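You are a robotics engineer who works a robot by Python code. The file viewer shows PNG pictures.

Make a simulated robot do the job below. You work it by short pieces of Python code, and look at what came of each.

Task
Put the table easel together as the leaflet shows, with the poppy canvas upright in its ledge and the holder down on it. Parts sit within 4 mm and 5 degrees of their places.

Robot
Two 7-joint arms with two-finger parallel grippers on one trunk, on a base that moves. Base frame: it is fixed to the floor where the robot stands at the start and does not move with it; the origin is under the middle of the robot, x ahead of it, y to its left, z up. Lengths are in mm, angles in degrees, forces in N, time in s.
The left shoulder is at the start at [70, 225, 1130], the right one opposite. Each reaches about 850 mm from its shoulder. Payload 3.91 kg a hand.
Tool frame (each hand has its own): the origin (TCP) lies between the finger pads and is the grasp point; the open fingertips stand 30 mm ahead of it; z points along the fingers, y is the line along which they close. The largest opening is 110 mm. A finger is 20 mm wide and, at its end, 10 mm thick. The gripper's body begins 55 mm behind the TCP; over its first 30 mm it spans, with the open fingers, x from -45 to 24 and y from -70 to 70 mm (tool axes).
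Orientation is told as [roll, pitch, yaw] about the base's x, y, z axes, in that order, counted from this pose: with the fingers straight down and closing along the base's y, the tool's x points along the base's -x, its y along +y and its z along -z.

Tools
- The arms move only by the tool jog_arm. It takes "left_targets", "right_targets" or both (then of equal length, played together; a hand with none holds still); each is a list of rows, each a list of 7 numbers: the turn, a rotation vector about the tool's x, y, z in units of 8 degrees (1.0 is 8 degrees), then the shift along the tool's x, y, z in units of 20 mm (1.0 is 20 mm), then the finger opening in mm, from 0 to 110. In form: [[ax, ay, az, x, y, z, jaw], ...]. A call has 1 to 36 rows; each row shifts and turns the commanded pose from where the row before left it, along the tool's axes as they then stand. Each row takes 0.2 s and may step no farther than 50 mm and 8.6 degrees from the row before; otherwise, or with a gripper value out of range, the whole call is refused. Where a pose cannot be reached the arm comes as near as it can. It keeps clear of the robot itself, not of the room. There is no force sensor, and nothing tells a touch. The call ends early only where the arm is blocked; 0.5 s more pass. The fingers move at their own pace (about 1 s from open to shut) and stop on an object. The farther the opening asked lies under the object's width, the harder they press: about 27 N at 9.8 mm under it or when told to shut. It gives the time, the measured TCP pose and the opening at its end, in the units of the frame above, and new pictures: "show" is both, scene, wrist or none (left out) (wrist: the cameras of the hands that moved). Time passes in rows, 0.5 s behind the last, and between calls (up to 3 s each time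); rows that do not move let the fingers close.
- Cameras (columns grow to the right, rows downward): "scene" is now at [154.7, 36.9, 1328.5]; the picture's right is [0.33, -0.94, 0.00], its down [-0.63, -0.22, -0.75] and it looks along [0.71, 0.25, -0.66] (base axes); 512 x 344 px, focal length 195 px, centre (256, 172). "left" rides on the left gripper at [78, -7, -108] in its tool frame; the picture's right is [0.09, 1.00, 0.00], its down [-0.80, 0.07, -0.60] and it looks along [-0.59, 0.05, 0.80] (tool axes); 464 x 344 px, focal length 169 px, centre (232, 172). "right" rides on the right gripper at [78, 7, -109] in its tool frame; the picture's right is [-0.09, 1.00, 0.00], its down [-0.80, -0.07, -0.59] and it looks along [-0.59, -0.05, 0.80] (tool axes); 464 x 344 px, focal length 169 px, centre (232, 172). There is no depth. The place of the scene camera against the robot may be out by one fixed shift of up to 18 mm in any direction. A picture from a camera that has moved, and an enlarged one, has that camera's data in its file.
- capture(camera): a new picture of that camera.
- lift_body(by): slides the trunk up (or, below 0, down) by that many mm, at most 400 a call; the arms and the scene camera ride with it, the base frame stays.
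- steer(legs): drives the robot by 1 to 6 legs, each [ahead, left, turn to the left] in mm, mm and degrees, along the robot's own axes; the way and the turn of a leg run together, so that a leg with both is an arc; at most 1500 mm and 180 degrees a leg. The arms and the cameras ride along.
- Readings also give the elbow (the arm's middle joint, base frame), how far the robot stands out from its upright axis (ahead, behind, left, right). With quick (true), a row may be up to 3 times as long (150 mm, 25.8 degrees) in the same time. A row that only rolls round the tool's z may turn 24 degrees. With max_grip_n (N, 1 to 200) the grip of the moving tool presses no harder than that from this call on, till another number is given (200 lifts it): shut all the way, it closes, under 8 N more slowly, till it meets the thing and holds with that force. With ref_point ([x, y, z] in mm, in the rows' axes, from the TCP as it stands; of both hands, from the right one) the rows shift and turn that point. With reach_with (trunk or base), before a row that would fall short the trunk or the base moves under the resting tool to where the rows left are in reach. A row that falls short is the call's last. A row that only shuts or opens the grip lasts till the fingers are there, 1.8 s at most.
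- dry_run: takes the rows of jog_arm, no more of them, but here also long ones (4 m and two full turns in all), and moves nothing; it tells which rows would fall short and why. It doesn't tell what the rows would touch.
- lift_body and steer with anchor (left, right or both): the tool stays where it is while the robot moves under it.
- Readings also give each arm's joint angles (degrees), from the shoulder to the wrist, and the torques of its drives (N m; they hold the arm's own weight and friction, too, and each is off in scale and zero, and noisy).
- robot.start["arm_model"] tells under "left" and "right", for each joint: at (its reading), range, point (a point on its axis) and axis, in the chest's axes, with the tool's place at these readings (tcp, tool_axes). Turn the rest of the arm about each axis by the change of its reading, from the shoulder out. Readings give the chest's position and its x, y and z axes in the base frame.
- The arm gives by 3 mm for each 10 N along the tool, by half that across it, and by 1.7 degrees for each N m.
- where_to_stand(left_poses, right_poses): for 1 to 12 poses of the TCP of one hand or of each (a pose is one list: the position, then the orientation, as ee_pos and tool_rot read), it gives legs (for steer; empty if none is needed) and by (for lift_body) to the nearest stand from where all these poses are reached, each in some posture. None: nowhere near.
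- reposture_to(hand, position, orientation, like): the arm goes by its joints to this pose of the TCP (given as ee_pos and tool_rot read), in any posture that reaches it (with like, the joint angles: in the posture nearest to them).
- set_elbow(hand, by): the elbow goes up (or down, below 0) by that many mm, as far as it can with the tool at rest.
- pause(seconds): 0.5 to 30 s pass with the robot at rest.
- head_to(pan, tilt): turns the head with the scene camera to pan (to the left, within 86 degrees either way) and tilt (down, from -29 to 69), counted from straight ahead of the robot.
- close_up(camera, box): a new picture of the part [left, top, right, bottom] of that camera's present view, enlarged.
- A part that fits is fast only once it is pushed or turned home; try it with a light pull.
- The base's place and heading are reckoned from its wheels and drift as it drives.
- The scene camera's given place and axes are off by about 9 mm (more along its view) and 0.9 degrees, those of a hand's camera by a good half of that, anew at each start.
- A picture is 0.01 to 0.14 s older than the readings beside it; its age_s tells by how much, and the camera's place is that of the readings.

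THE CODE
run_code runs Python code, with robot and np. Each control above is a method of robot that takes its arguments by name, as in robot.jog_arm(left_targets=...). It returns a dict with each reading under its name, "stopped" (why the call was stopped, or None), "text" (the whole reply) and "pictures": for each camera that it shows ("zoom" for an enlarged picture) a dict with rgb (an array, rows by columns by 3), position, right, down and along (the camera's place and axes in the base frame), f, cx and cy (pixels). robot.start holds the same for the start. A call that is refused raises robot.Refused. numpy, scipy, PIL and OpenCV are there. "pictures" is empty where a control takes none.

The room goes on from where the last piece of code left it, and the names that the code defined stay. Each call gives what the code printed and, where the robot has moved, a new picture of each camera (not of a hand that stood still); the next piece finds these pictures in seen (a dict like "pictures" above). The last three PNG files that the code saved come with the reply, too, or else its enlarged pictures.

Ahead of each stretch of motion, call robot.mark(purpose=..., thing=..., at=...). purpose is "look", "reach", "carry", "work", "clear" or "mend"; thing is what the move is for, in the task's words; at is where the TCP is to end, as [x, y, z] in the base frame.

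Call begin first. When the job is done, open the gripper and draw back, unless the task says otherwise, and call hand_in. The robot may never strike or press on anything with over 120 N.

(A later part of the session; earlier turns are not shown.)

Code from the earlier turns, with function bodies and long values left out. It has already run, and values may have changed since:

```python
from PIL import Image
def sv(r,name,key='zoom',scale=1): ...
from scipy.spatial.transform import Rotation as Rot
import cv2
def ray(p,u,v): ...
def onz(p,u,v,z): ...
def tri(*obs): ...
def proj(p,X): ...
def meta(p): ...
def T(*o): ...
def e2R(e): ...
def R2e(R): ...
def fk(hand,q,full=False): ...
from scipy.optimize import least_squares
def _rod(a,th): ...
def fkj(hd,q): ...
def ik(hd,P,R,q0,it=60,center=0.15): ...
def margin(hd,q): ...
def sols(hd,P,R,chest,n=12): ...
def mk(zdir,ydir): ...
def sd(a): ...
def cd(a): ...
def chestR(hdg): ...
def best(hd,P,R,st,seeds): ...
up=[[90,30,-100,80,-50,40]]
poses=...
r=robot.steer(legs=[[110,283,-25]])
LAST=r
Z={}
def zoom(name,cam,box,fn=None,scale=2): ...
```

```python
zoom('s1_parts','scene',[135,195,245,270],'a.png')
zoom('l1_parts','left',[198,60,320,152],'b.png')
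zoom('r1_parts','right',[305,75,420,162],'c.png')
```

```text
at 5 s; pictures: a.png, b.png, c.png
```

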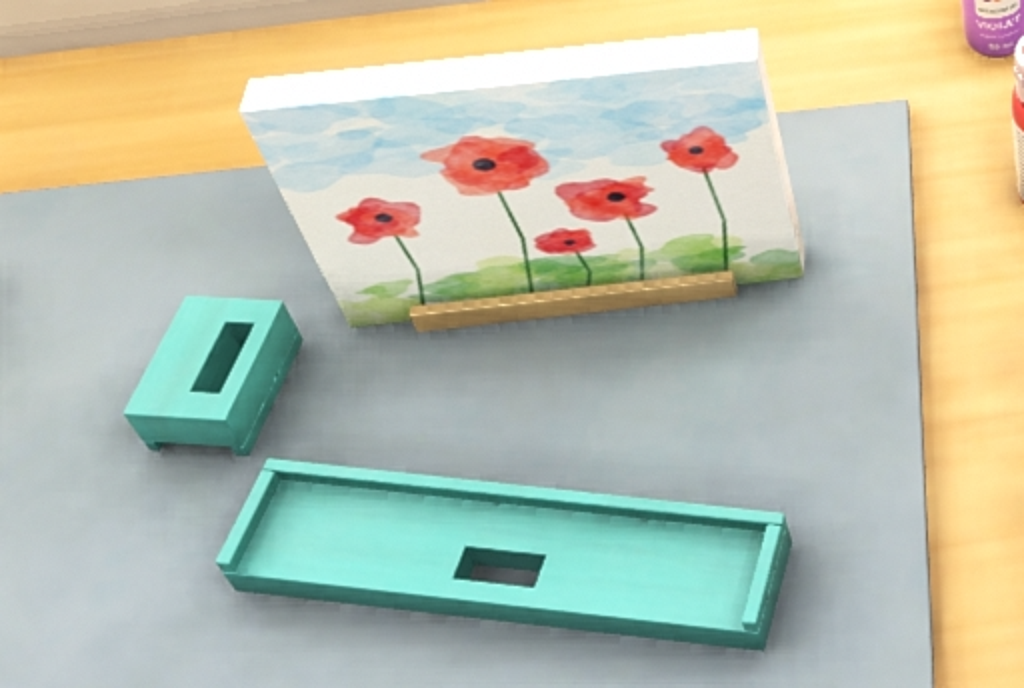

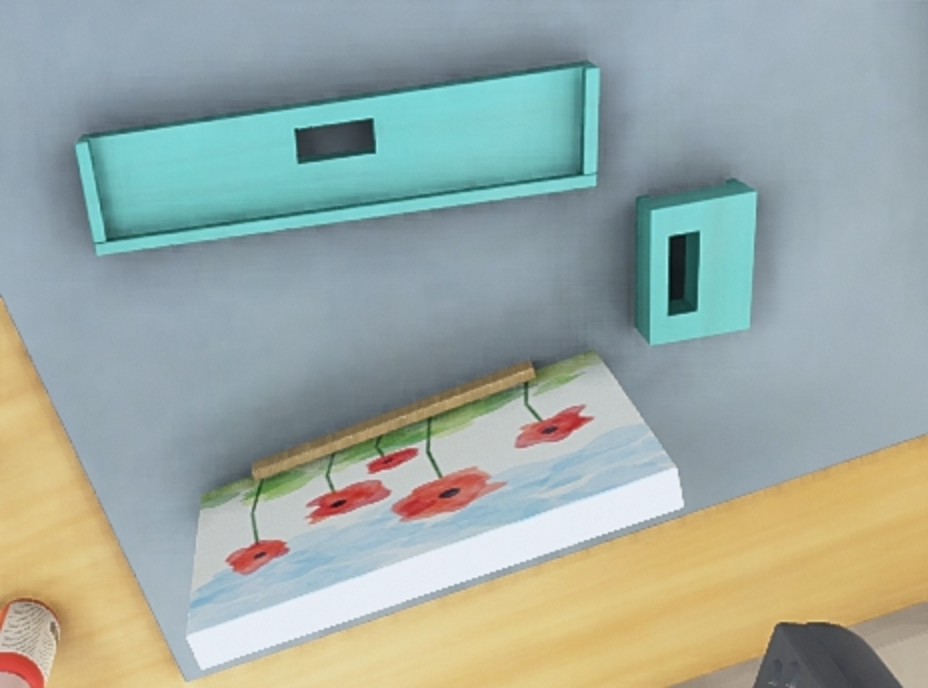

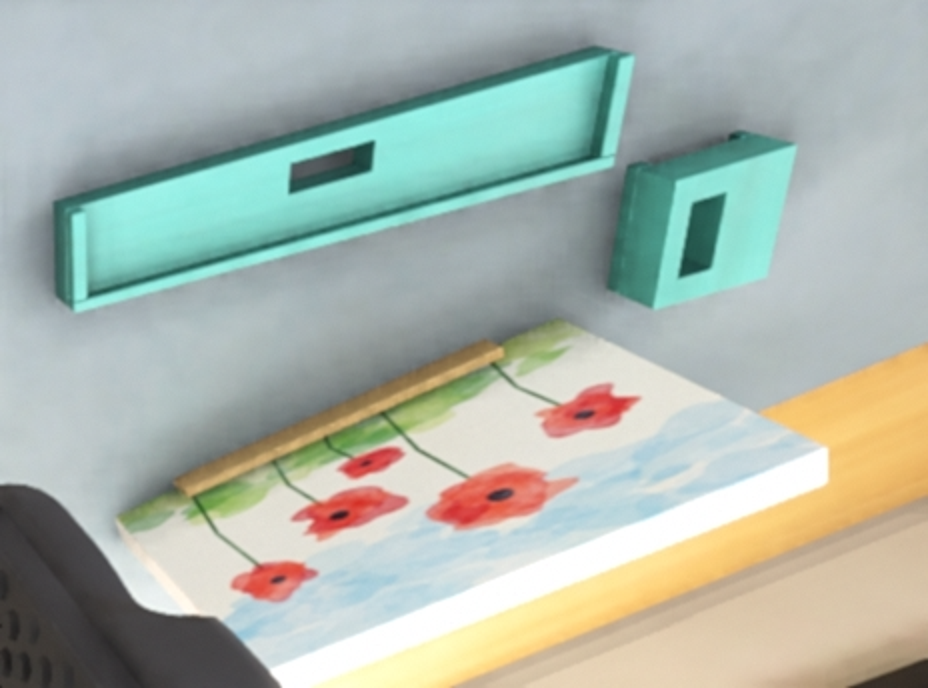

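```python
zoom('s1_mat','scene',[45,195,250,335],'a.png')
zoom('l1_mat','left',[165,0,375,155],'b.png')
zoom('r1_mat','right',[275,0,464,140],'c.png')
```

```text
at 5 s; pictures: a.png, b.png, c.png
```

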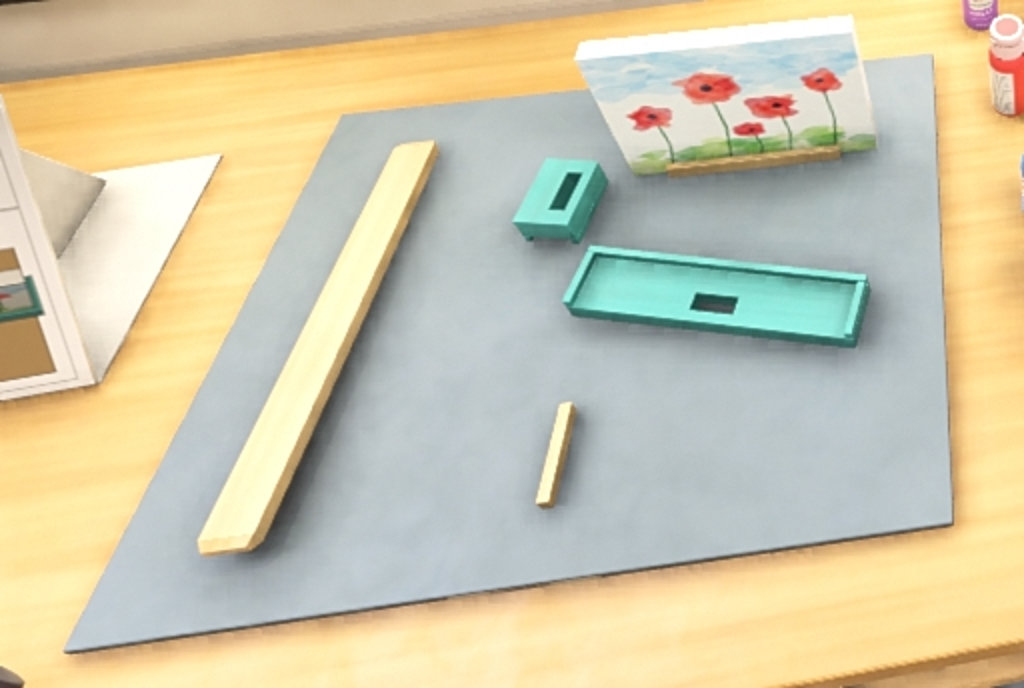

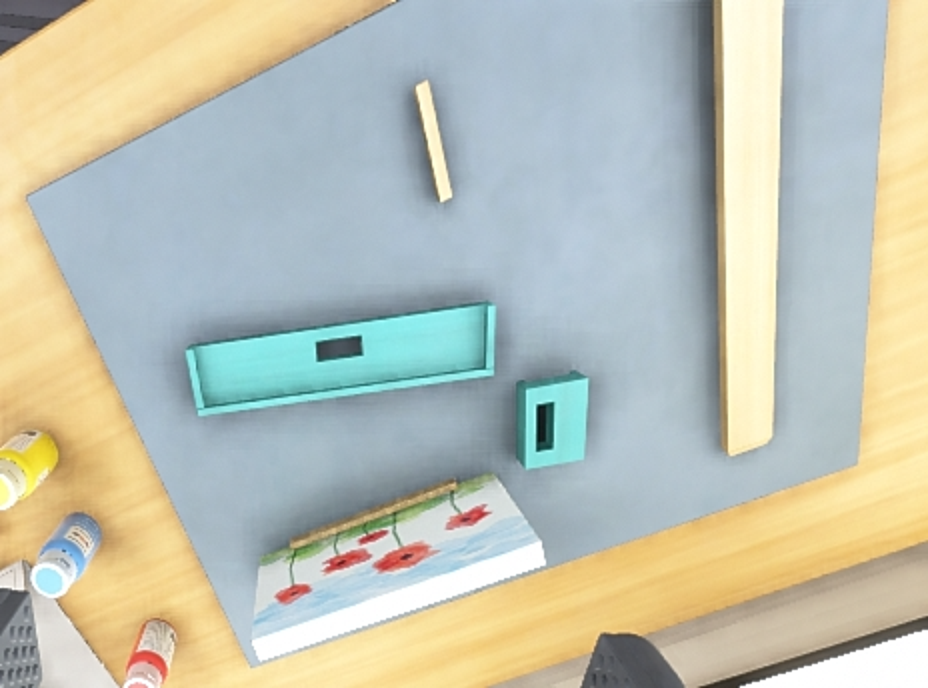

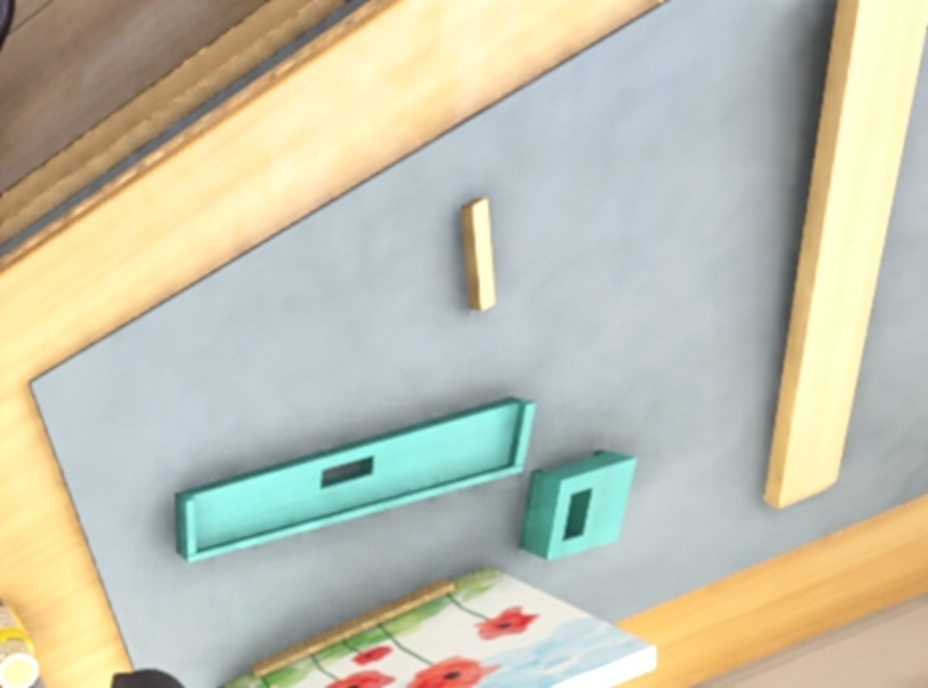

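```python
zoom('s1_mastN','scene',[62,265,132,312]);zoom('s1_mastF','scene',[90,210,175,267]);zoom('r1_mastF','right',[400,60,464,110]);zoom('l1_mastF','left',[300,65,380,125])
for c in ('scene','left','right'):
    p=robot.capture(camera=c)['pictures'][c];p['cam']=c;p['state']={k:v for k,v in LAST.items() if k not in('pictures','text')};Z[c[0]+'1']=p
robot.mark(purpose='look',thing='leaflet',at=[670,402,1316])
r=robot.head_to(pan=65,tilt=40);LAST=r;print(meta(r['pictures']['scene']))
```

```text
{'position': array([ 302.5,  293.6, 1501. ]), 'right': array([ 0.63, -0.78, -0.  ]), 'down': array([-0.5 , -0.4 , -0.76]), 'along': array([ 0.59,  0.48, -0.65]), 'f': 194.7, 'cx': 256.0, 'cy': 172.0, 'age_s': 0.068}
at 7 s; pictures: scene, 030_zoom.png, 031_zoom.png, 032_zoom.png
```

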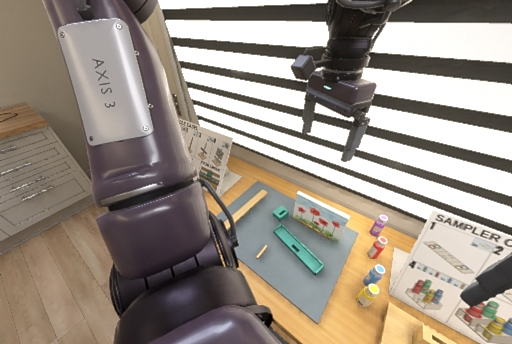

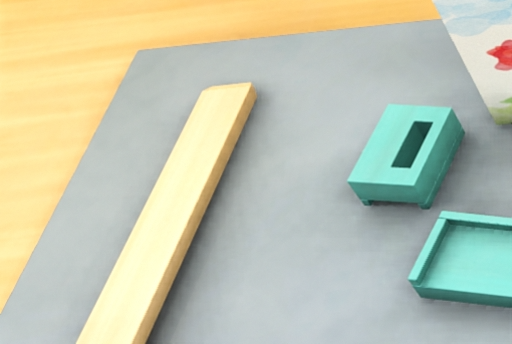

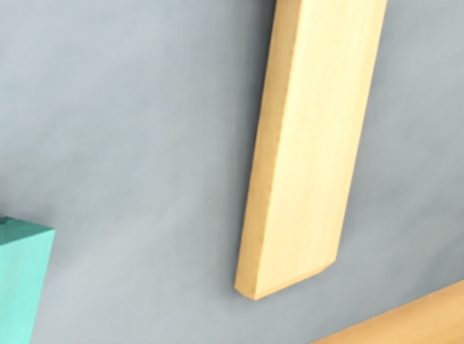

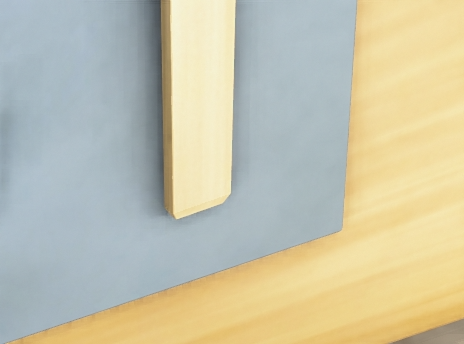

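```python
zoom('s2_leaf','scene',[160,112,260,198],'a.png',3)
zoom('s2_parts','scene',[250,180,370,285],'b.png')
Image.fromarray(Z['s1_mastN']['rgb']).resize((1024,688),Image.BICUBIC).save('c.png')
```

```text
at 7 s; pictures: a.png, b.png, c.png
```

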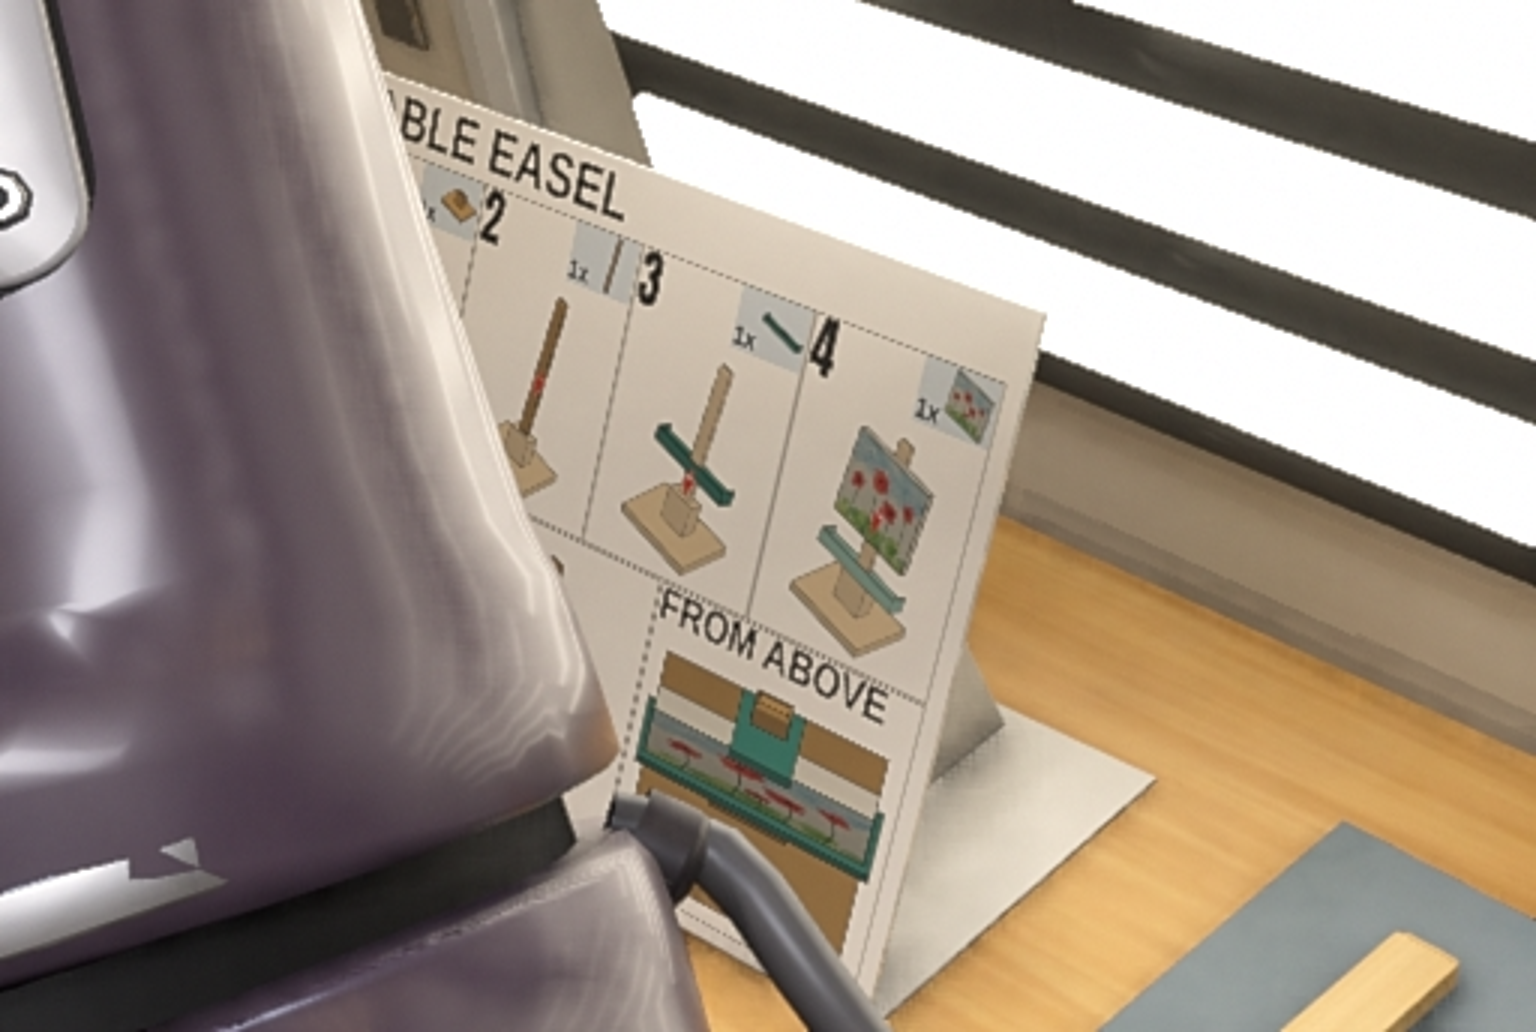

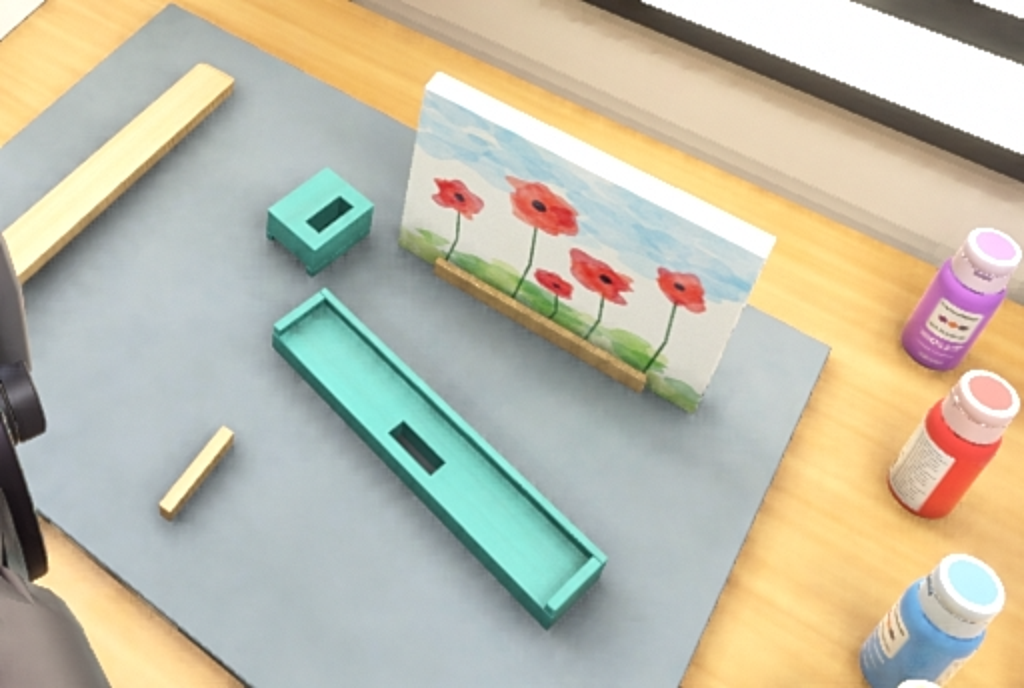

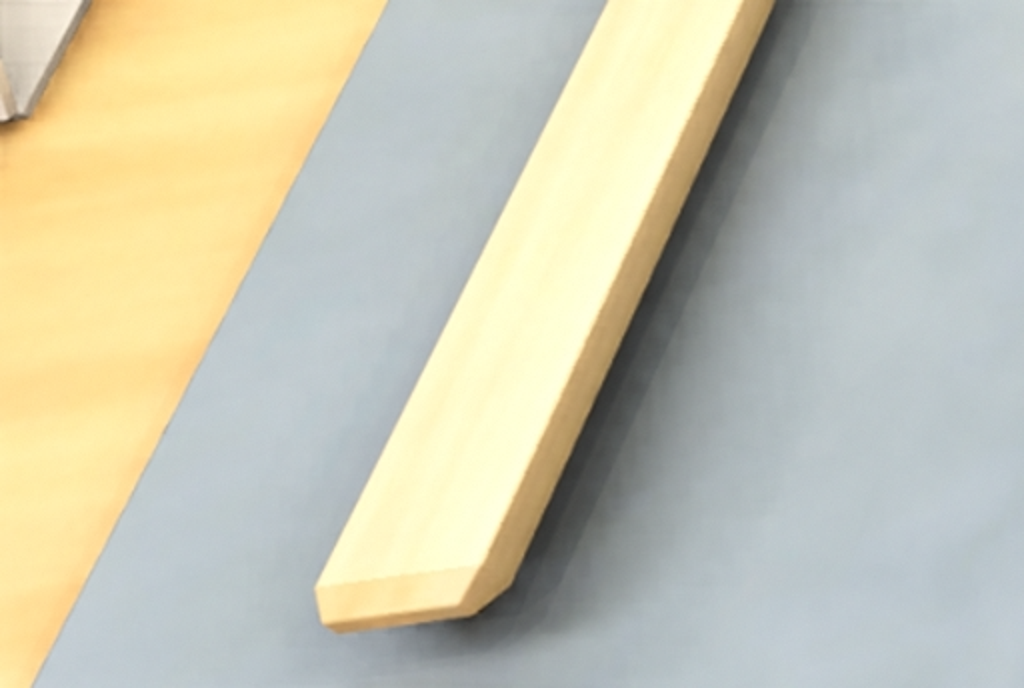

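```python
OBS={}
def add(img,sc=2,**kw):
    for k,(u,v) in kw.items(): OBS[(img,k)]=(u/sc,v/sc)
add('s1_base',hBL=(443,203),hBR=(538,189),hFR=(551,219),hFL=(454,233),bFL=(412,277),bFR=(623,245),bBL=(373,181),bBR=(574,151),bbFL=(403,398),bbFR=(605,366),leaf2=(131,142))
add('l1_base',hFR=(356,480),hFL=(424,446),hBL=(453,474),hBR=(385,506),bFL=(436,393),bFR=(285,467),bBL=(524,485),bBR=(376,553),bbFL=(488,313),bbFR=(344,383),leaf2=(838,508))
add('r1_base',hFR=(422,491),hFL=(497,451),hBL=(513,473),hBR=(438,511),bFL=(524,400),bFR=(360,487),bBL=(574,467),bBR=(413,553),bbFL=(503,309),bbFR=(349,396),leaf2=(788,439))
add('s1_parts',P1=(383,217),P2=(484,164),P3=(569,242),P4=(615,197),P5=(696,150),lsNL=(453,578),lsNR=(535,587),lsFR=(546,555),lsFL=(465,546),
    oNL=(124,414),oNR=(226,420),oFR=(283,301),oFL=(186,296),osNL=(190,391),osNR=(220,393),osFR=(253,323),osFL=(225,322),
    cTFL=(241,111),cTBL=(249,80),cTFR=(758,60),cTBR=(757,29),cBFL=(352,327),cBFR=(804,275),matFR=(907,99),lipL=(268,459),lipR=(783,513))
add('l1_parts',P1=(549,429),P2=(450,492),P3=(393,460),P4=(345,502),P5=(258,556),lsNL=(374,118),lsNR=(294,128),lsFR=(297,164),lsFL=(376,153),
    oNR=(650,210),oNL=(757,192),oFL=(750,328),oFR=(650,345),osNR=(668,236),osNL=(700,230),osFL=(697,311),osFR=(667,316),
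    cTFL=(677,467),cTBL=(684,506),cTFR=(187,634),cTBR=(201,670),cBFL=(595,351),cBFR=(203,494),matFR=(189,681),lipL=(596,186),lipR=(98,255))
add('r1_parts',P1=(588,414),P2=(500,494),P3=(369,463),P4=(340,514),P5=(277,579),lsNL=(375,140),lsNR=(290,165),lsFR=(288,194),lsFL=(372,169),
    oNR=(675,182),oNL=(796,144),oFL=(767,277),oFR=(654,308),osNR=(693,202),osNL=(726,192),osFL=(711,269),osFR=(678,279),
    cTFL=(828,446),cTBL=(828,482),cBFL=(564,319),cBFR=(116,519),lipL=(613,166),lipR=(75,311))
add('s2_parts',P1=(456,198),P2=(539,205),P3=(553,284),P4=(604,277),P5=(682,291),lsNL=(389,432),lsFL=(404,421),lsFR=(446,463),lsNR=(431,475),
    oNL=(267,209),oFL=(327,167),oFR=(374,205),oNR=(313,249),osNL=(306,220),osFL=(339,196),osFR=(353,207),osNR=(320,232),
    cTFL=(425,89),cTBL=(439,72),cTFR=(762,260),cTBR=(775,240),cBFL=(399,244),cBFR=(696,412),matFL=(171,4),matFR=(830,348),lipL=(325,288),lipR=(607,560))
add('s1_mat',matNR=(953,522),matFL=(342,114));add('l1_mat',matNR=(27,197),matFL=(858,463));add('r1_mat',matNR=(29,383))
CAL={'left':np.zeros(6),'right':np.zeros(6),'scene':np.zeros(6),'shift':np.zeros(3)}
ST={}
def skey(p): return (p['cam'],)+tuple(np.round(p['position'],1))
def camRC(p,cal=None,st=None):
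    cal=cal or CAL;st=ST if st is None else st
    R=np.column_stack([p['right'],p['down'],p['along']]);U,_,Vt=np.linalg.svd(R);R=U@Vt
    c=cal[p['cam']]+st.get(skey(p),np.zeros(6))
    C=np.array(p['position'])+R@c[:3]+(cal['shift'] if p['cam']=='scene' else 0)
    return R@Rot.from_rotvec(np.radians(c[3:])).as_matrix(),C
def cp(p):
    if isinstance(p,str):p=Z[p]
    R,C=camRC(p);q=dict(p);q.update(position=C,right=R[:,0],down=R[:,1],along=R[:,2]);return q
PT={}
def BA(verbose=True,sp=0.5,sr=0.1,extra=None):
    names=sorted({k for (_,k) in OBS});names=[n for n in names if len({skey(Z[i]) for (i,k) in OBS if k==n})>=2]
    obs=[(i,k,uv) for (i,k),uv in OBS.items() if k in names]
    imgs=sorted({i for i,_,_ in obs});keys=sorted({skey(Z[i]) for i in imgs})
    X0=np.array([tri(*[(cp(i),*uv) for i,k,uv in obs if k==n])[0] for n in names])
    x0=np.r_[CAL['left'],CAL['right'],CAL['scene'],CAL['shift'],np.zeros(6*len(keys)),X0.ravel()]
    gi={i:([names.index(k) for j,k,_ in obs if j==i],np.array([uv for j,k,uv in obs if j==i])) for i in imgs}
    def un(x):
        cal={'left':x[:6],'right':x[6:12],'scene':x[12:18],'shift':x[18:21]}
        st={k:x[21+6*j:27+6*j] for j,k in enumerate(keys)};return cal,st,x[21+6*len(keys):].reshape(-1,3)
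    def f(x,raw=False):
        cal,st,X=un(x);out=[]
        for i in imgs:
            p=Z[i];R,C=camRC(p,cal,st);idx,uv=gi[i];Y=(X[idx]-C)@R
            out.append((np.c_[p['cx']+p['f']*Y[:,0]/Y[:,2],p['cy']+p['f']*Y[:,1]/Y[:,2]]-uv))
        if raw: return out
        out=[o.ravel()/0.6 for o in out]
        out+= [cal['left']/[3,3,4,.35,.35,.35],cal['right']/[3,3,4,.35,.35,.35],cal['scene']/[5,5,8,.6,.6,.6],cal['shift']/7]
        out+=[s/[sp,sp,sp,sr,sr,sr] for s in st.values()]
        if extra: out.append(extra(cal,st,dict(zip(names,X))))
        return np.concatenate(out)
    s=least_squares(f,x0,loss='soft_l1',f_scale=2.5,x_scale='jac')
    cal,st,X=un(s.x);CAL.update(cal);ST.update(st);PT.update(dict(zip(names,X)))
    if verbose:
        for k,v in CAL.items():print(k,v)
        for k,v in st.items():print(k,v)
        for i,o in zip(imgs,f(s.x,True)):
            e=np.linalg.norm(o,axis=1);print(i,round(float(np.sqrt((e**2).mean())),2),[(names[gi[i][0][j]],o[j].round(1).tolist()) for j in np.where(e>1.6)[0]])
BA()
for k,v in PT.items():print(k,v)
```

```text
left [ 0.36 -1.11 -0.17 -0.68 -0.17  0.09]
right [-0.7   0.51  1.09  0.5  -0.33 -0.59]
scene [-1.53 -1.12 -5.23  0.71 -0.24  0.89]
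shift [2.47 1.78 4.25]
('left', np.float64(597.6), np.float64(429.6), np.float64(1424.5)) [ 0.01 -0.03 -0.   -0.04 -0.01  0.01]
('right', np.float64(386.7), np.float64(168.8), np.float64(1438.5)) [-0.02  0.01  0.02  0.04 -0.03 -0.04]
('scene', np.float64(302.5), np.float64(293.6), np.float64(1501.0)) [ 0.02 -0.11 -0.11  0.02 -0.   -0.01]
('scene', np.float64(325.6), np.float64(213.5), np.float64(1498.6)) [-0.04  0.09  0.09 -0.   -0.    0.03]
l1_base 0.41 []
l1_mat 0.31 []
l1_parts 0.52 []
r1_base 0.69 []
r1_mat 0.33 []
r1_parts 0.47 []
s1_base 0.38 []
s1_mat 0.49 []
s1_parts 0.54 []
s2_parts 0.84 [('P1', [1.6, -0.6])]
P1 [816.84 476.52 879.58]
P2 [818.09 428.32 905.41]
P3 [819.54 407.43 844.42]
P4 [820.32 381.78 871.12]
P5 [816.85 340.96 900.88]
bBL [679.97  45.41 864.27]
bBR [681.34 -25.04 864.71]
bFL [641.09  44.81 873.24]
bFR [642.48 -25.4  872.67]
bbFL [629.05  44.09 815.85]
bbFR [630.09 -25.78 816.41]
cBFL [818.5  511.86 803.37]
cBFR [818.06 309.07 802.2 ]
cTBL [835.76 511.85 953.07]
cTBR [834.35 308.83 952.85]
cTFL [819.57 511.95 952.49]
cTFR [818.06 309.09 951.44]
hBL [667.31  25.92 868.14]
hBR [668.03  -6.79 867.43]
hFL [654.7   26.35 871.79]
hFR [655.8   -6.58 870.65]
leaf2 [746.26 113.32 795.66]
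lipL [743.73 524.32 824.73]
lipR [691.44 313.79 824.04]
lsFL [698.84 440.76 816.83]
lsFR [690.63 408.03 817.32]
lsNL [686.48 443.75 817.  ]
lsNR [677.97 410.98 817.88]
matFL [919.18 786.55 800.11]
matFR [918.23 258.35 797.39]
matNR [530.96 260.21 797.62]
oFL [824.84 575.53 830.15]
oFR [815.27 532.05 831.23]
oNL [769.68 586.81 829.45]
oNR [760.21 542.97 830.66]
osFL [808.69 554.81 830.27]
osFR [805.6 541.8 831.4]
osNL [775.83 561.1  830.83]
osNR [772.3  547.69 832.62]
at 7 s; pictures: none, as the robot has not moved
```

```python
def crop(img,box,fn,scale=6,marks=None,lines=None):
    p=Z[img] if isinstance(img,str) else img
    x0,y0,x1,y1=box
    im=cv2.resize(np.ascontiguousarray(p['rgb'][y0:y1,x0:x1]),None,fx=scale,fy=scale,interpolation=cv2.INTER_CUBIC)
    q=cp(p)
    if marks is not None:
        for X in marks:
            u,v=(proj(q,X)-[x0,y0])*scale;cv2.circle(im,(int(u*16),int(v*16)),40,(255,0,0),1,cv2.LINE_AA,4)
    if lines is not None:
        for A,B in lines:
            a=(proj(q,A)-[x0,y0])*scale-.5;b=(proj(q,B)-[x0,y0])*scale-.5
            cv2.line(im,tuple((a*16).astype(int).tolist()),tuple((b*16).astype(int).tolist()),(255,0,255),1,cv2.LINE_AA,4)
    if fn: Image.fromarray(im).save(fn)
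    return im
crop('l1_mastF',(150,170,250,240),'a.png',8);crop('r1_mastF',(225,240,345,320),'b.png',8);crop('s1_mastF',(180,65,280,135),'c.png',8)
```

```text
at 7 s; pictures: a.png, b.png, c.png
```

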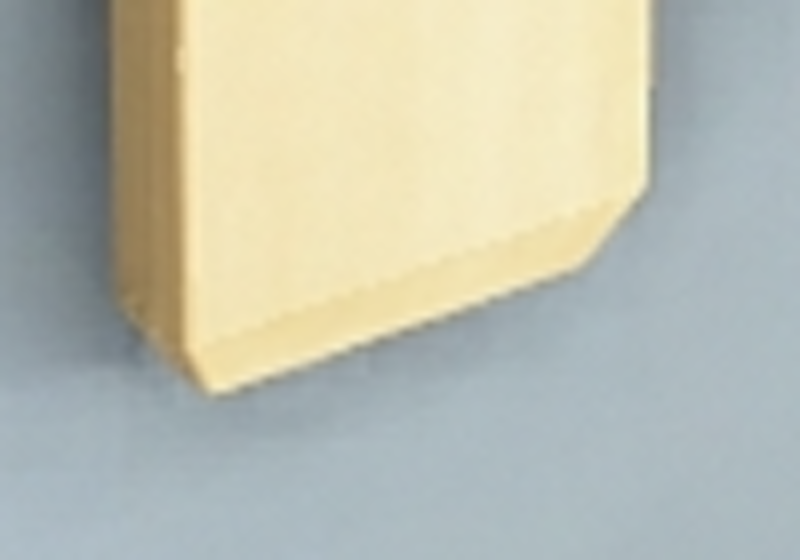

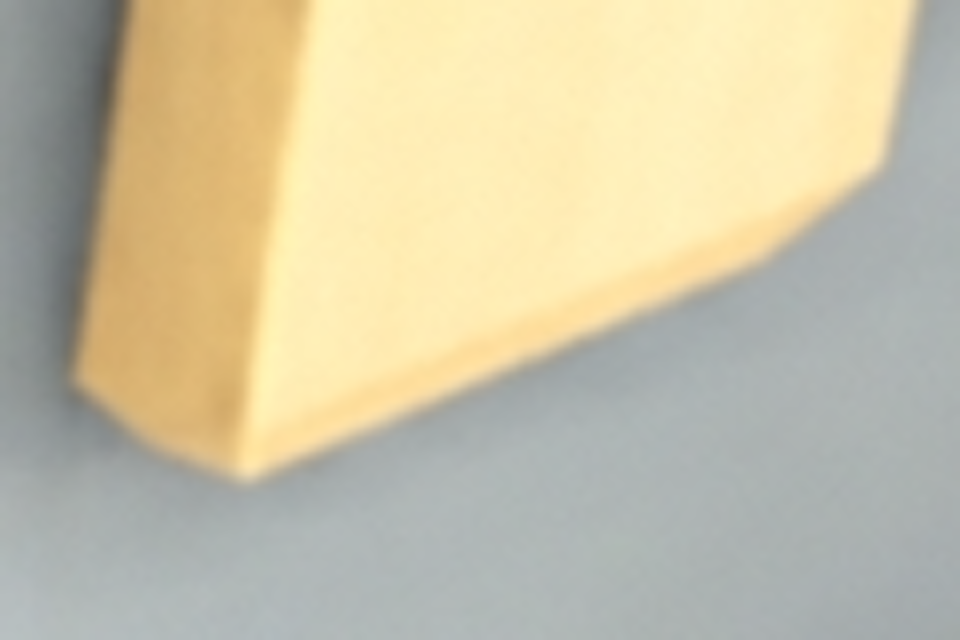

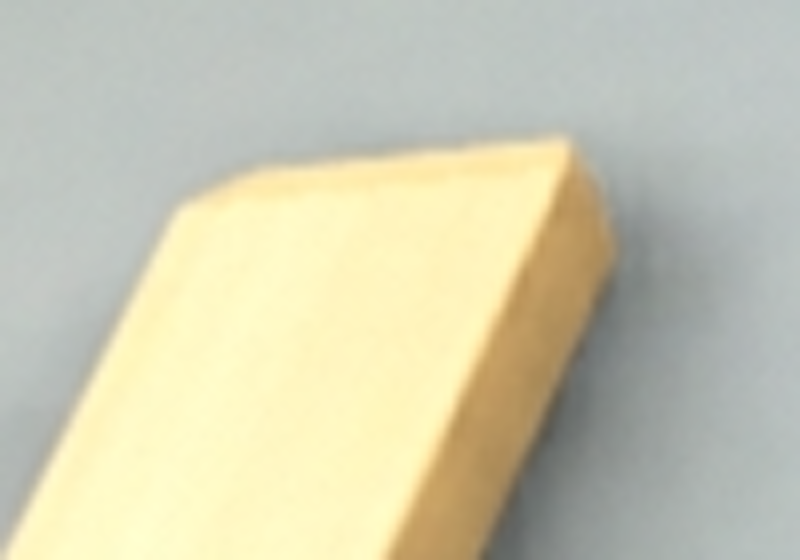

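```python
def addc(img,org,sc,**kw):
    for k,(u,v) in kw.items(): OBS[(img,k)]=(org[0]+u/sc,org[1]+v/sc)
addc('l1_mastF',(150,170),8,mFsR=(186,350),mFsL=(649,187),mFtR=(212,395),mFtL=(580,268),mFbR=(113,298))
addc('r1_mastF',(225,240),8,mFsR=(243,445),mFsL=(886,162),mFtR=(248,484),mFtL=(768,260),mFbR=(73,382))
addc('s1_mastF',(180,65),8,mFsR=(563,166),mFsL=(180,208),mFtR=(568,136),mFtL=(255,168),mFbR=(617,255))
add('s1_mastN',mNsL=(314,586),mNsR=(477,567),mNtL=(321,623),mNtR=(463,604),mNuR=(477,614),mNuL=(337,633),mNbR=(515,582))
BA(False)
for k in PT:
    if k.startswith('mF'):print(k,PT[k])
def f(x):
    c=x[:3];yaw,L,W,Tk,ci,e=x[3:]
    R=Rot.from_euler('z',yaw,degrees=True).as_matrix();out=[]
    for (i,k),uv in OBS.items():
        if k[:2] in('mF','mN'):
            sx=1 if k[1]=='F' else -1;sy=1 if k[3]=='L' else -1
            P={'s':[sx*(L/2-e),sy*W/2,Tk/2],'b':[sx*(L/2-e),sy*W/2,-Tk/2],'t':[sx*L/2,sy*(W/2-ci),Tk/2-ci],'u':[sx*L/2,sy*(W/2-ci),-Tk/2+ci]}[k[2]]
            out+=list(proj(cp(i),c+R@P)-uv)
    return np.array(out)
s=least_squares(f,[700,690,815,-4,300,32,12,3,8]);print(s.x,np.abs(s.fun).max(),s.fun.std())
```

```text
mFbR [866.16 685.19 800.69]
mFsL [867.51 717.91 811.84]
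mFsR [867.42 685.42 812.01]
mFtL [872.55 714.14 809.81]
mFtR [872.82 688.29 809.09]
[723.18 707.51 806.27  -2.33 299.91  33.09  11.73   2.82   5.91] 1.9379159387724485 1.0031630127533389
at 7 s; pictures: none, as the robot has not moved
```

```python
from scipy.ndimage import map_coordinates, gaussian_filter
from scipy.spatial import ConvexHull
def box(x0,x1,y0,y1,z0,z1): return np.array([[x,y,z] for x in(x0,x1) for y in(y0,y1) for z in(z0,z1)],float)
def loop(P): return [(np.array(P[i],float),np.array(P[(i+1)%len(P)],float)) for i in range(len(P))]
def rect(x0,x1,y0,y1,z): return [[x0,y0,z],[x1,y0,z],[x1,y1,z],[x0,y1,z]]
def prism(x0,x1,y0,y1,z0,z1):
    a=rect(x0,x1,y0,y1,z0);b=rect(x0,x1,y0,y1,z1)
    return loop(a)+loop(b)+[(np.array(p,float),np.array(q,float)) for p,q in zip(a,b)]
# object frames: x = to the back, y = left, z = up the mast
def m_mast(d):
    L,W,Tk,ci,e=d['L'],d['W'],d['T'],d['ci'],d['e']
    E=prism(-Tk/2,Tk/2,-W/2,W/2,e,L-e);V=list(box(-Tk/2,Tk/2,-W/2,W/2,e,L-e))
    for zt,zs in((0,e),(L,L-e)):
        a=rect(-Tk/2+ci,Tk/2-ci,-W/2+ci,W/2-ci,zt);b=rect(-Tk/2,Tk/2,-W/2,W/2,zs)
        E+=loop(a)+[(np.array(p,float),np.array(q,float)) for p,q in zip(a,b)];V+=[np.array(p) for p in a]
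    return E,[np.array(V)]
def hulls(S,R,t): return [ConvexHull(V@R.T+t).equations for V in S]
def visible(C,P,H,eps=0.12):
    ok=np.ones(len(P),bool);D=C-P
    for eq in H:
        a=P@eq[:,:3].T+eq[:,3]+eps;b=D@eq[:,:3].T
        with np.errstate(divide='ignore',invalid='ignore'): t=-a/b
        lo=np.where(b<0,t,-np.inf).max(1);hi=np.where(b>0,t,np.inf).min(1)
        ok&=~(np.maximum(lo,0)<np.minimum(hi,1))
    return ok
_G={}
def gimg(name):
    if name not in _G or _G[name][0] is not Z[name]['rgb']: _G[name]=(Z[name]['rgb'],gaussian_filter(Z[name]['rgb'].astype(float),(0.7,0.7,0)))
    return _G[name][1]
def find_edges(name,E,R,t,H,rad,step=7,thr=3.0,dark=None):
    q=cp(name);G=gimg(name);hh,ww=G.shape[:2];out=[]
    ts=np.arange(-rad-1,rad+1.01,0.25)
    for j,(A,B) in enumerate(E):
        a=R@A+t;b=R@B+t
        if min((a-q['position'])@q['along'],(b-q['position'])@q['along'])<15: continue
        ua,ub=proj(q,a),proj(q,b);l=np.linalg.norm(ub-ua)
        if l<7: continue
        n=int(min(max(2,l//step),120));s=(np.arange(n)+.5)/n;s=0.5+(s-.5)*(l-4)/l
        P=a+np.outer(s,b-a);uv=proj(q,P);d=(ub-ua)/l;nr=np.array([-d[1],d[0]])
        ok=visible(q['position'],P,H)&(uv[:,0]>rad+3)&(uv[:,0]<ww-rad-3)&(uv[:,1]>rad+3)&(uv[:,1]<hh-rad-3)
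        if not ok.any(): continue
        s=s[ok];uv=uv[ok]
        pts=uv[:,None,None,:]+ts[None,:,None,None]*nr+np.array([-1.5,0,1.5])[None,None,:,None]*d-0.5
        pr=np.stack([map_coordinates(G[...,c],[pts[...,1],pts[...,0]],order=1,mode='nearest').mean(2) for c in range(3)],-1)
        g=np.linalg.norm(pr[:,4:]-pr[:,:-4],axis=-1)/np.sqrt(3);tt=ts[2:-2]
        for i in range(len(s)):
            gi=g[i];pk=[k for k in range(1,len(gi)-1) if gi[k]>=gi[k-1] and gi[k]>gi[k+1] and gi[k]>max(thr,0.3*gi.max())]
            if not pk: continue
            if dark is not None and pr[i].max(1).min()<dark: continue
            k=min(pk,key=lambda k:abs(tt[k])-1.0*gi[k]/gi.max())
            lo,hi=max(k-3,0),min(k+4,len(gi));w=np.maximum(gi[lo:hi]-0.6*gi[k],0);off=(w*tt[lo:hi]).sum()/w.sum()
            out.append((j,s[i],*(uv[i]+off*nr),*nr))
    return np.array(out).reshape(-1,6)
def fit(model,d,R,t,imgs,free=(),rads=(6,4,2.5,2),occ=(),prior=None,verbose=True,skip=None,dark=None,thr=3.0):
    d=dict(d);R=np.array(R,float);t=np.array(t,float);Rp,tp=R.copy(),t.copy()
    Q={i:cp(i) for i in imgs}
    for rad in rads:
        E,S=model(d);H=hulls(S,R,t)+list(occ)
        M={i:find_edges(i,E,R,t,H,rad,dark=dark,thr=thr) for i in imgs}
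        if skip: M={i:m[~np.isin(m[:,0],skip)] for i,m in M.items()}
        def f(x,raw=False):
            dd=dict(d);dd.update({k:d[k]+x[6+j] for j,k in enumerate(free)})
            Ee=np.array(model(dd)[0]);Rr=R@Rot.from_rotvec(np.radians(x[3:6])).as_matrix();tr=t+R@x[:3];out=[]
            for i in imgs:
                m=M[i];j=m[:,0].astype(int);P=(Ee[j,0]+(Ee[j,1]-Ee[j,0])*m[:,1:2])@Rr.T+tr
                out.append(((proj(Q[i],P)-m[:,2:4])*m[:,4:6]).sum(1))
            if raw:return out
            pw=np.array(prior if prior is not None else [30,30,30,20,20,20.])
            out.append(np.r_[Rp.T@(tr-tp),np.degrees(Rot.from_matrix(Rp.T@Rr).as_rotvec())]/pw);out.append(x[6:]/10)
            return np.concatenate(out)
        s=least_squares(f,np.zeros(6+len(free)),loss='cauchy',f_scale=max(rad/4,0.6))
        res=f(s.x,True);x=s.x
        t=t+R@x[:3];R=R@Rot.from_rotvec(np.radians(x[3:6])).as_matrix()
        for j,k in enumerate(free): d[k]+=x[6+j]
    if verbose:
        print('t',t,'rpy',Rot.from_matrix(R).as_euler('xyz',degrees=True),{k:round(float(d[k]),2) for k in free})
        print('   ',[(i,len(r),round(float(np.median(np.abs(r))),2) if len(r) else None) for i,r in zip(imgs,res)])
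    return d,R,t,M
def overlay(name,objs,fn=None,scale=2,bx=None,occ=()):
    p=Z[name];q=cp(name);x0,y0,x1,y1=bx or (0,0,p['rgb'].shape[1],p['rgb'].shape[0])
    im=cv2.resize(np.ascontiguousarray(p['rgb'][y0:y1,x0:x1]),None,fx=scale,fy=scale,interpolation=cv2.INTER_CUBIC)
    H=list(occ)
    for model,d,R,t in objs:H+=hulls(model(d)[1],R,t)
    for (model,d,R,t),col in zip(objs,[(255,0,255),(0,0,255),(255,0,0),(0,160,0),(0,0,0)]):
        for A,B in model(d)[0]:
            a=R@A+t;b=R@B+t
            if min((a-q['position'])@q['along'],(b-q['position'])@q['along'])<15: continue
            n=int(np.clip(np.linalg.norm(proj(q,a)-proj(q,b))*scale/5,3,600));P=a+np.outer(np.linspace(0,1,n),b-a)
            for u,v in (proj(q,P[visible(q['position'],P,H)])-[x0,y0])*scale-.5:
                if 0<=u<im.shape[1] and 0<=v<im.shape[0]: cv2.circle(im,(int(u*16),int(v*16)),12,col,-1,cv2.LINE_AA,4)
    if fn:Image.fromarray(im).save(fn)
    return im
def RPY(r,p,y): return Rot.from_euler('xyz',[r,p,y],degrees=True).as_matrix()
dM=dict(L=300,W=32,T=12,ci=3,e=6)
Rm=RPY(0,0,-2.33)@RPY(0,90,0);tm=np.array([723.2,707.5,806.3])-150*Rm[:,2]
dM,Rm,tm,M=fit(m_mast,dM,Rm,tm,['l1_mastF','r1_mastF','s1_mastF','s1_mastN','l1_mat','r1_mat','s1_mat','s2_parts'],free=('L','W','T','ci','e'),rads=(8,6,4,3,2))
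print(Rm,tm+Rm[:,2]*dM['L'])
overlay('s1_mastN',[(m_mast,dM,Rm,tm)],'a.png');overlay('l1_mat',[(m_mast,dM,Rm,tm)],'b.png');overlay('r1_mat',[(m_mast,dM,Rm,tm)],'c.png');
```

```text
t [567.71 700.82 824.62] rpy [176.95  86.44 177.14] {'L': 308.21, 'W': 32.43, 'T': 11.25, 'ci': 5.59, 'e': 4.88}
    [('l1_mastF', 129, 0.16), ('r1_mastF', 173, 0.11), ('s1_mastF', 152, 0.04), ('s1_mastN', 143, 0.16), ('l1_mat', 102, 0.22), ('r1_mat', 115, 0.2), ('s1_mat', 109, 0.14), ('s2_parts', 66, 0.09)]
[[-0.06 -0.    1.  ]
 [ 0.    1.    0.  ]
 [-1.    0.   -0.06]] [875.32 701.83 805.53]
at 7 s; pictures: a.png, b.png, c.png
```

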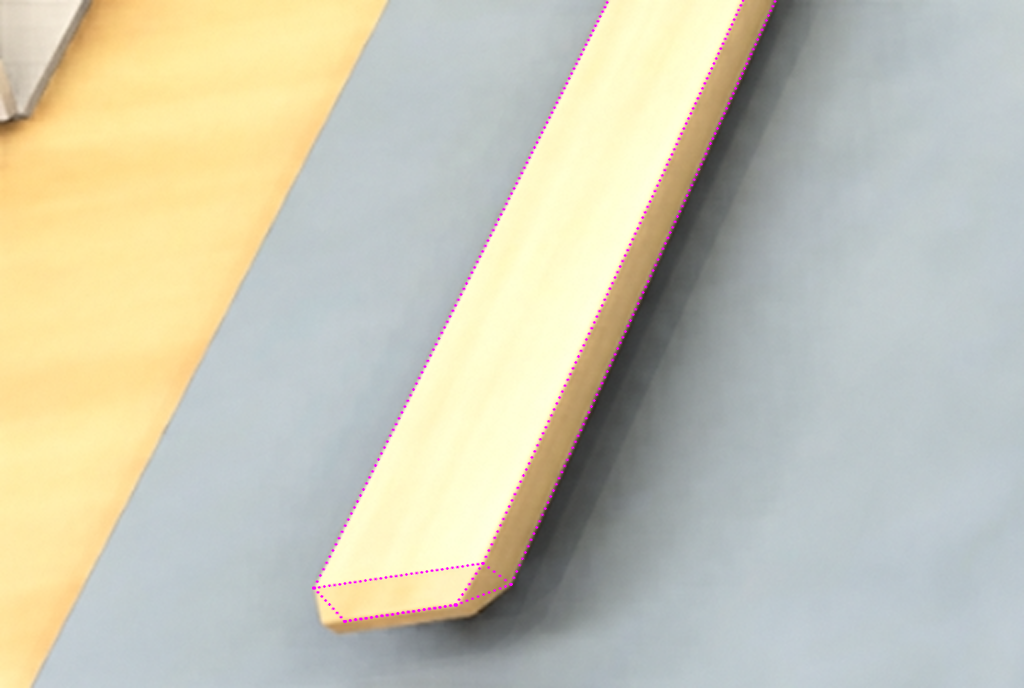

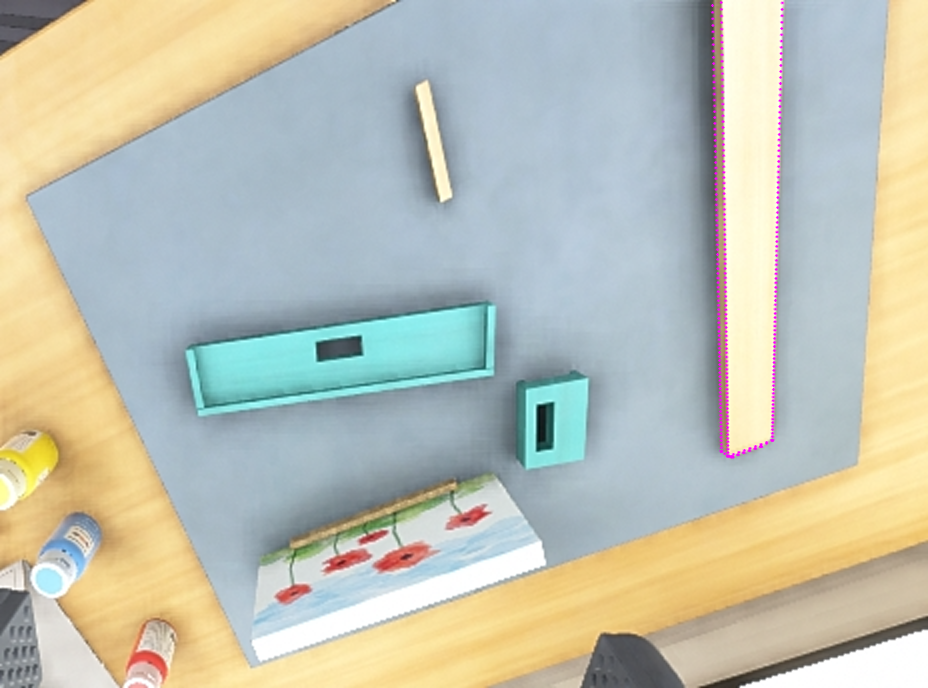

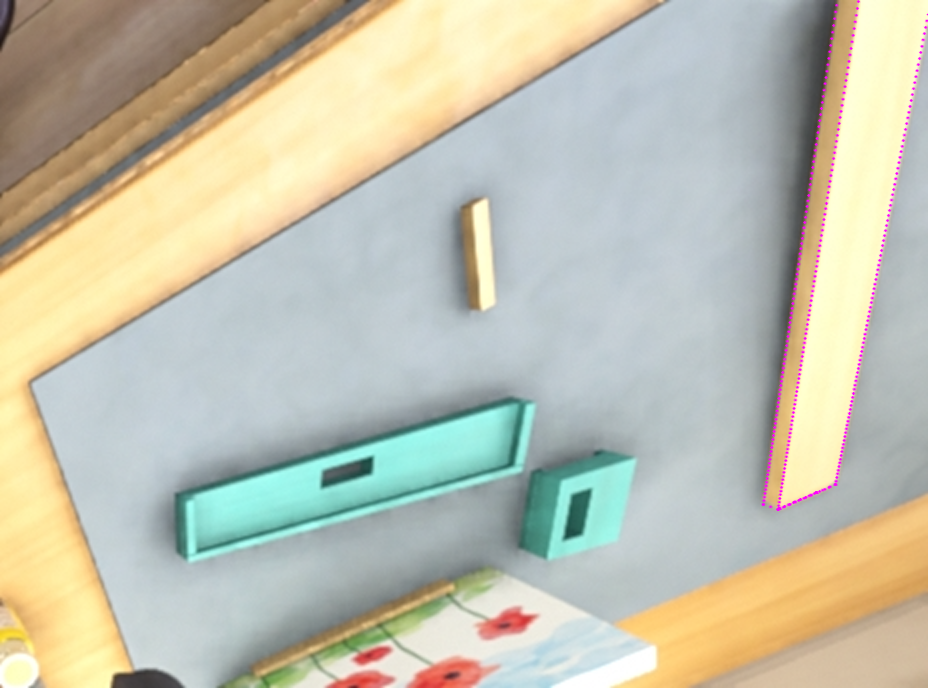

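```python
dM.update(ci=3,e=6,L=310)
dM,Rm,tm,M=fit(m_mast,dM,Rm,tm-Rm[:,2]*2,['l1_mastF','r1_mastF','s1_mastF','s1_mastN','l1_mat','r1_mat','s1_mat','s2_parts'],free=('L','W','T','e'),rads=(3,2,2))
def holed(x0,x1,y0,y1,z0,z1,a,b):
    return [box(x0,-a,y0,y1,z0,z1),box(a,x1,y0,y1,z0,z1),box(-a,a,y0,-b,z0,z1),box(-a,a,b,y1,z0,z1)]
def m_block(d):  # origin: centre of the hole's mouth
    x0,x1,w,a,b=-d['f'],d['b'],d['w']/2,d['hx']/2,d['hy']/2
    top=rect(x0,x1,-w,w,0);ho=rect(-a,a,-b,b,0);E=loop(top)+loop(ho)
    E+=[(np.array(p,float),np.array(p,float)-[0,0,48]) for p in top]+[(np.array(p,float),np.array(p,float)-[0,0,25]) for p in ho]
    return E,holed(x0,x1,-w,w,-58,0,a,b)
dB=dict(f=20,b=20,w=70,hx=13,hy=33)
tb=np.mean([PT[k] for k in('hBL','hBR','hFL','hFR')],0);Rb=RPY(0,12,1.1)
dB,Rb,tb,M=fit(m_block,dB,Rb,tb,['s1_base','l1_base','r1_base'],free=('f','b','w','hx','hy'),rads=(4,3,2))
def m_ledge(d):  # origin: slot centre on the tray floor
    x0,x1,w,a,b,hh,lh,lt,et,eg=-d['f'],d['b'],d['w']/2,d['hx']/2,d['hy']/2,d['h'],d['lh'],d['lt'],d['et'],d['eg']
    E=prism(-a,a,-b,b,-hh,0)+loop(rect(x0,x1,-w,w,-hh))
    E+=[((x1,-w,0),(x1,w,0)),((x1,-w,0),(x1,-w,-hh)),((x1,w,0),(x1,w,-hh)),((x0,-w,lh),(x0,-w,-hh)),((x0,w,lh),(x0,w,-hh))]
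    E+=[((x0,-w,lh),(x0,w,lh)),((x0+lt,-w+et,lh),(x0+lt,w-et,lh)),((x0+lt,-w+et,0),(x0+lt,w-et,0))]
    S=holed(x0,x1,-w,w,-hh,0,a,b)+[box(x0,x0+lt,-w,w,-1,lh)]
    for s in(-1,1):
        E+=[((x0,s*w,lh),(x1-eg,s*w,lh)),((x0+lt,s*(w-et),lh),(x1-eg,s*(w-et),lh)),((x1-eg,s*w,lh),(x1-eg,s*(w-et),lh)),((x0+lt,s*(w-et),0),(x1-eg,s*(w-et),0))]
        S.append(box(x0,x1-eg,s*w,s*(w-et),-1,lh))
    return [(np.array(p,float),np.array(q,float)) for p,q in E],S
dL=dict(f=35,b=16,w=217,hx=13,hy=34,h=16,lh=7.5,lt=5,et=5,eg=0.5)
tl=np.mean([PT[k] for k in('lsFL','lsFR','lsNL','lsNR')],0);Rlg=RPY(0,0,180-14)
dL,Rlg,tl,M=fit(m_ledge,dL,Rlg,tl,['s1_parts','l1_parts','r1_parts','s2_parts'],free=('f','b','w','hx','hy','h','lh','lt','et'),rads=(5,3,2,2))
def m_hold(d):  # origin: slot centre on the top face
    x0,x1,w,a,b,hh,lh,lt=-d['f'],d['b'],d['w']/2,d['hx']/2,d['hy']/2,d['h'],d['lh'],d['lt']
    top=rect(x0,x1,-w,w,0);E=loop(top)+prism(-a,a,-b,b,-hh,0)
    E+=[((x0,-w,-hh-lh),(x0,w,-hh-lh)),((x1,-w,-hh),(x1,w,-hh))]
    for s in(-1,1):
        E+=[((x0,s*w,0),(x0,s*w,-hh-lh)),((x1,s*w,0),(x1,s*w,-hh)),((x0+lt,s*w,-hh),(x1,s*w,-hh)),((x0+lt,s*w,-hh),(x0+lt,s*w,-hh-lh)),((x0,s*w,-hh-lh),(x0+lt,s*w,-hh-lh))]
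    return [(np.array(p,float),np.array(q,float)) for p,q in E],holed(x0,x1,-w,w,-hh,0,a,b)+[box(x0,x0+lt,-w,w,-hh-lh,-hh+1)]
dH=dict(f=30.5,b=14.5,w=56,hx=13,hy=34,h=22,lh=8,lt=4)
th=np.mean([PT[k] for k in('osFL','osFR','osNL','osNR')],0);Rh=RPY(0,0,-90-11.5)
dH,Rh,th,M=fit(m_hold,dH,Rh,th,['s1_parts','l1_parts','r1_parts','s2_parts','s1_mastF'],free=('f','b','w','hx','hy','h','lh'),rads=(4,3,2,2))
def m_can(d):  # origin: middle of the back bottom edge
    return prism(-d['T'],0,-d['W']/2,d['W']/2,0,d['H']),[box(-d['T'],0,-d['W']/2,d['W']/2,0,d['H'])]
dC=dict(T=16,W=203,H=152)
dC,Rc,tc,M=fit(m_can,dC,RPY(0,0,-.3),[834.5,410.4,801],['s1_parts','l1_parts','r1_parts','s2_parts'],free=('T','W','H'),rads=(4,3,2))
overlay('s1_base',[(m_block,dB,Rb,tb)],'a.png')
OB=[(m_ledge,dL,Rlg,tl),(m_hold,dH,Rh,th),(m_can,dC,Rc,tc)]
overlay('s1_parts',OB,'b.png',3);overlay('r1_parts',OB,'c.png',3);
```

```text
t [566.65 700.93 824.53] rpy [173.57  86.47 173.71] {'L': 306.98, 'W': 32.33, 'T': 11.33, 'e': 5.97}
    [('l1_mastF', 130, 0.13), ('r1_mastF', 172, 0.09), ('s1_mastF', 154, 0.04), ('s1_mastN', 151, 0.18), ('l1_mat', 99, 0.21), ('r1_mat', 114, 0.23), ('s1_mat', 109, 0.13), ('s2_parts', 67, 0.11)]
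t [661.41  10.31 869.75] rpy [-0.1  11.9   1.31] {'f': 20.35, 'b': 20.12, 'w': 70.73, 'hx': 12.62, 'hy': 33.02}
    [('s1_base', 74, 0.25), ('l1_base', 72, 0.13), ('r1_base', 62, 0.26)]
t [689.05 426.03 816.14] rpy [ -0.    -1.31 166.03] {'f': 29.39, 'b': 14.39, 'w': 217.42, 'hx': 13.09, 'hy': 33.51, 'h': 14.56, 'lh': 9.52, 'lt': 0.08, 'et': 5.36}
    [('s1_parts', 252, 0.16), ('l1_parts', 178, 0.09), ('r1_parts', 265, 0.24), ('s2_parts', 180, 0.13)]
t [790.79 551.7  831.29] rpy [   0.69   -0.34 -101.69] {'f': 29.94, 'b': 14.4, 'w': 56.29, 'hx': 13.14, 'hy': 32.92, 'h': 23.01, 'lh': 4.66}
    [('s1_parts', 67, 0.17), ('l1_parts', 72, 0.17), ('r1_parts', 73, 0.22), ('s2_parts', 44, 0.17), ('s1_mastF', 89, 0.18)]
t [837.71 411.37 801.67] rpy [ 0.4  -0.69 -0.16] {'T': 17.46, 'W': 203.07, 'H': 151.62}
    [('s1_parts', 158, 0.29), ('l1_parts', 125, 0.18), ('r1_parts', 157, 0.27), ('s2_parts', 118, 0.23)]
at 7 s; pictures: a.png, b.png, c.png
```

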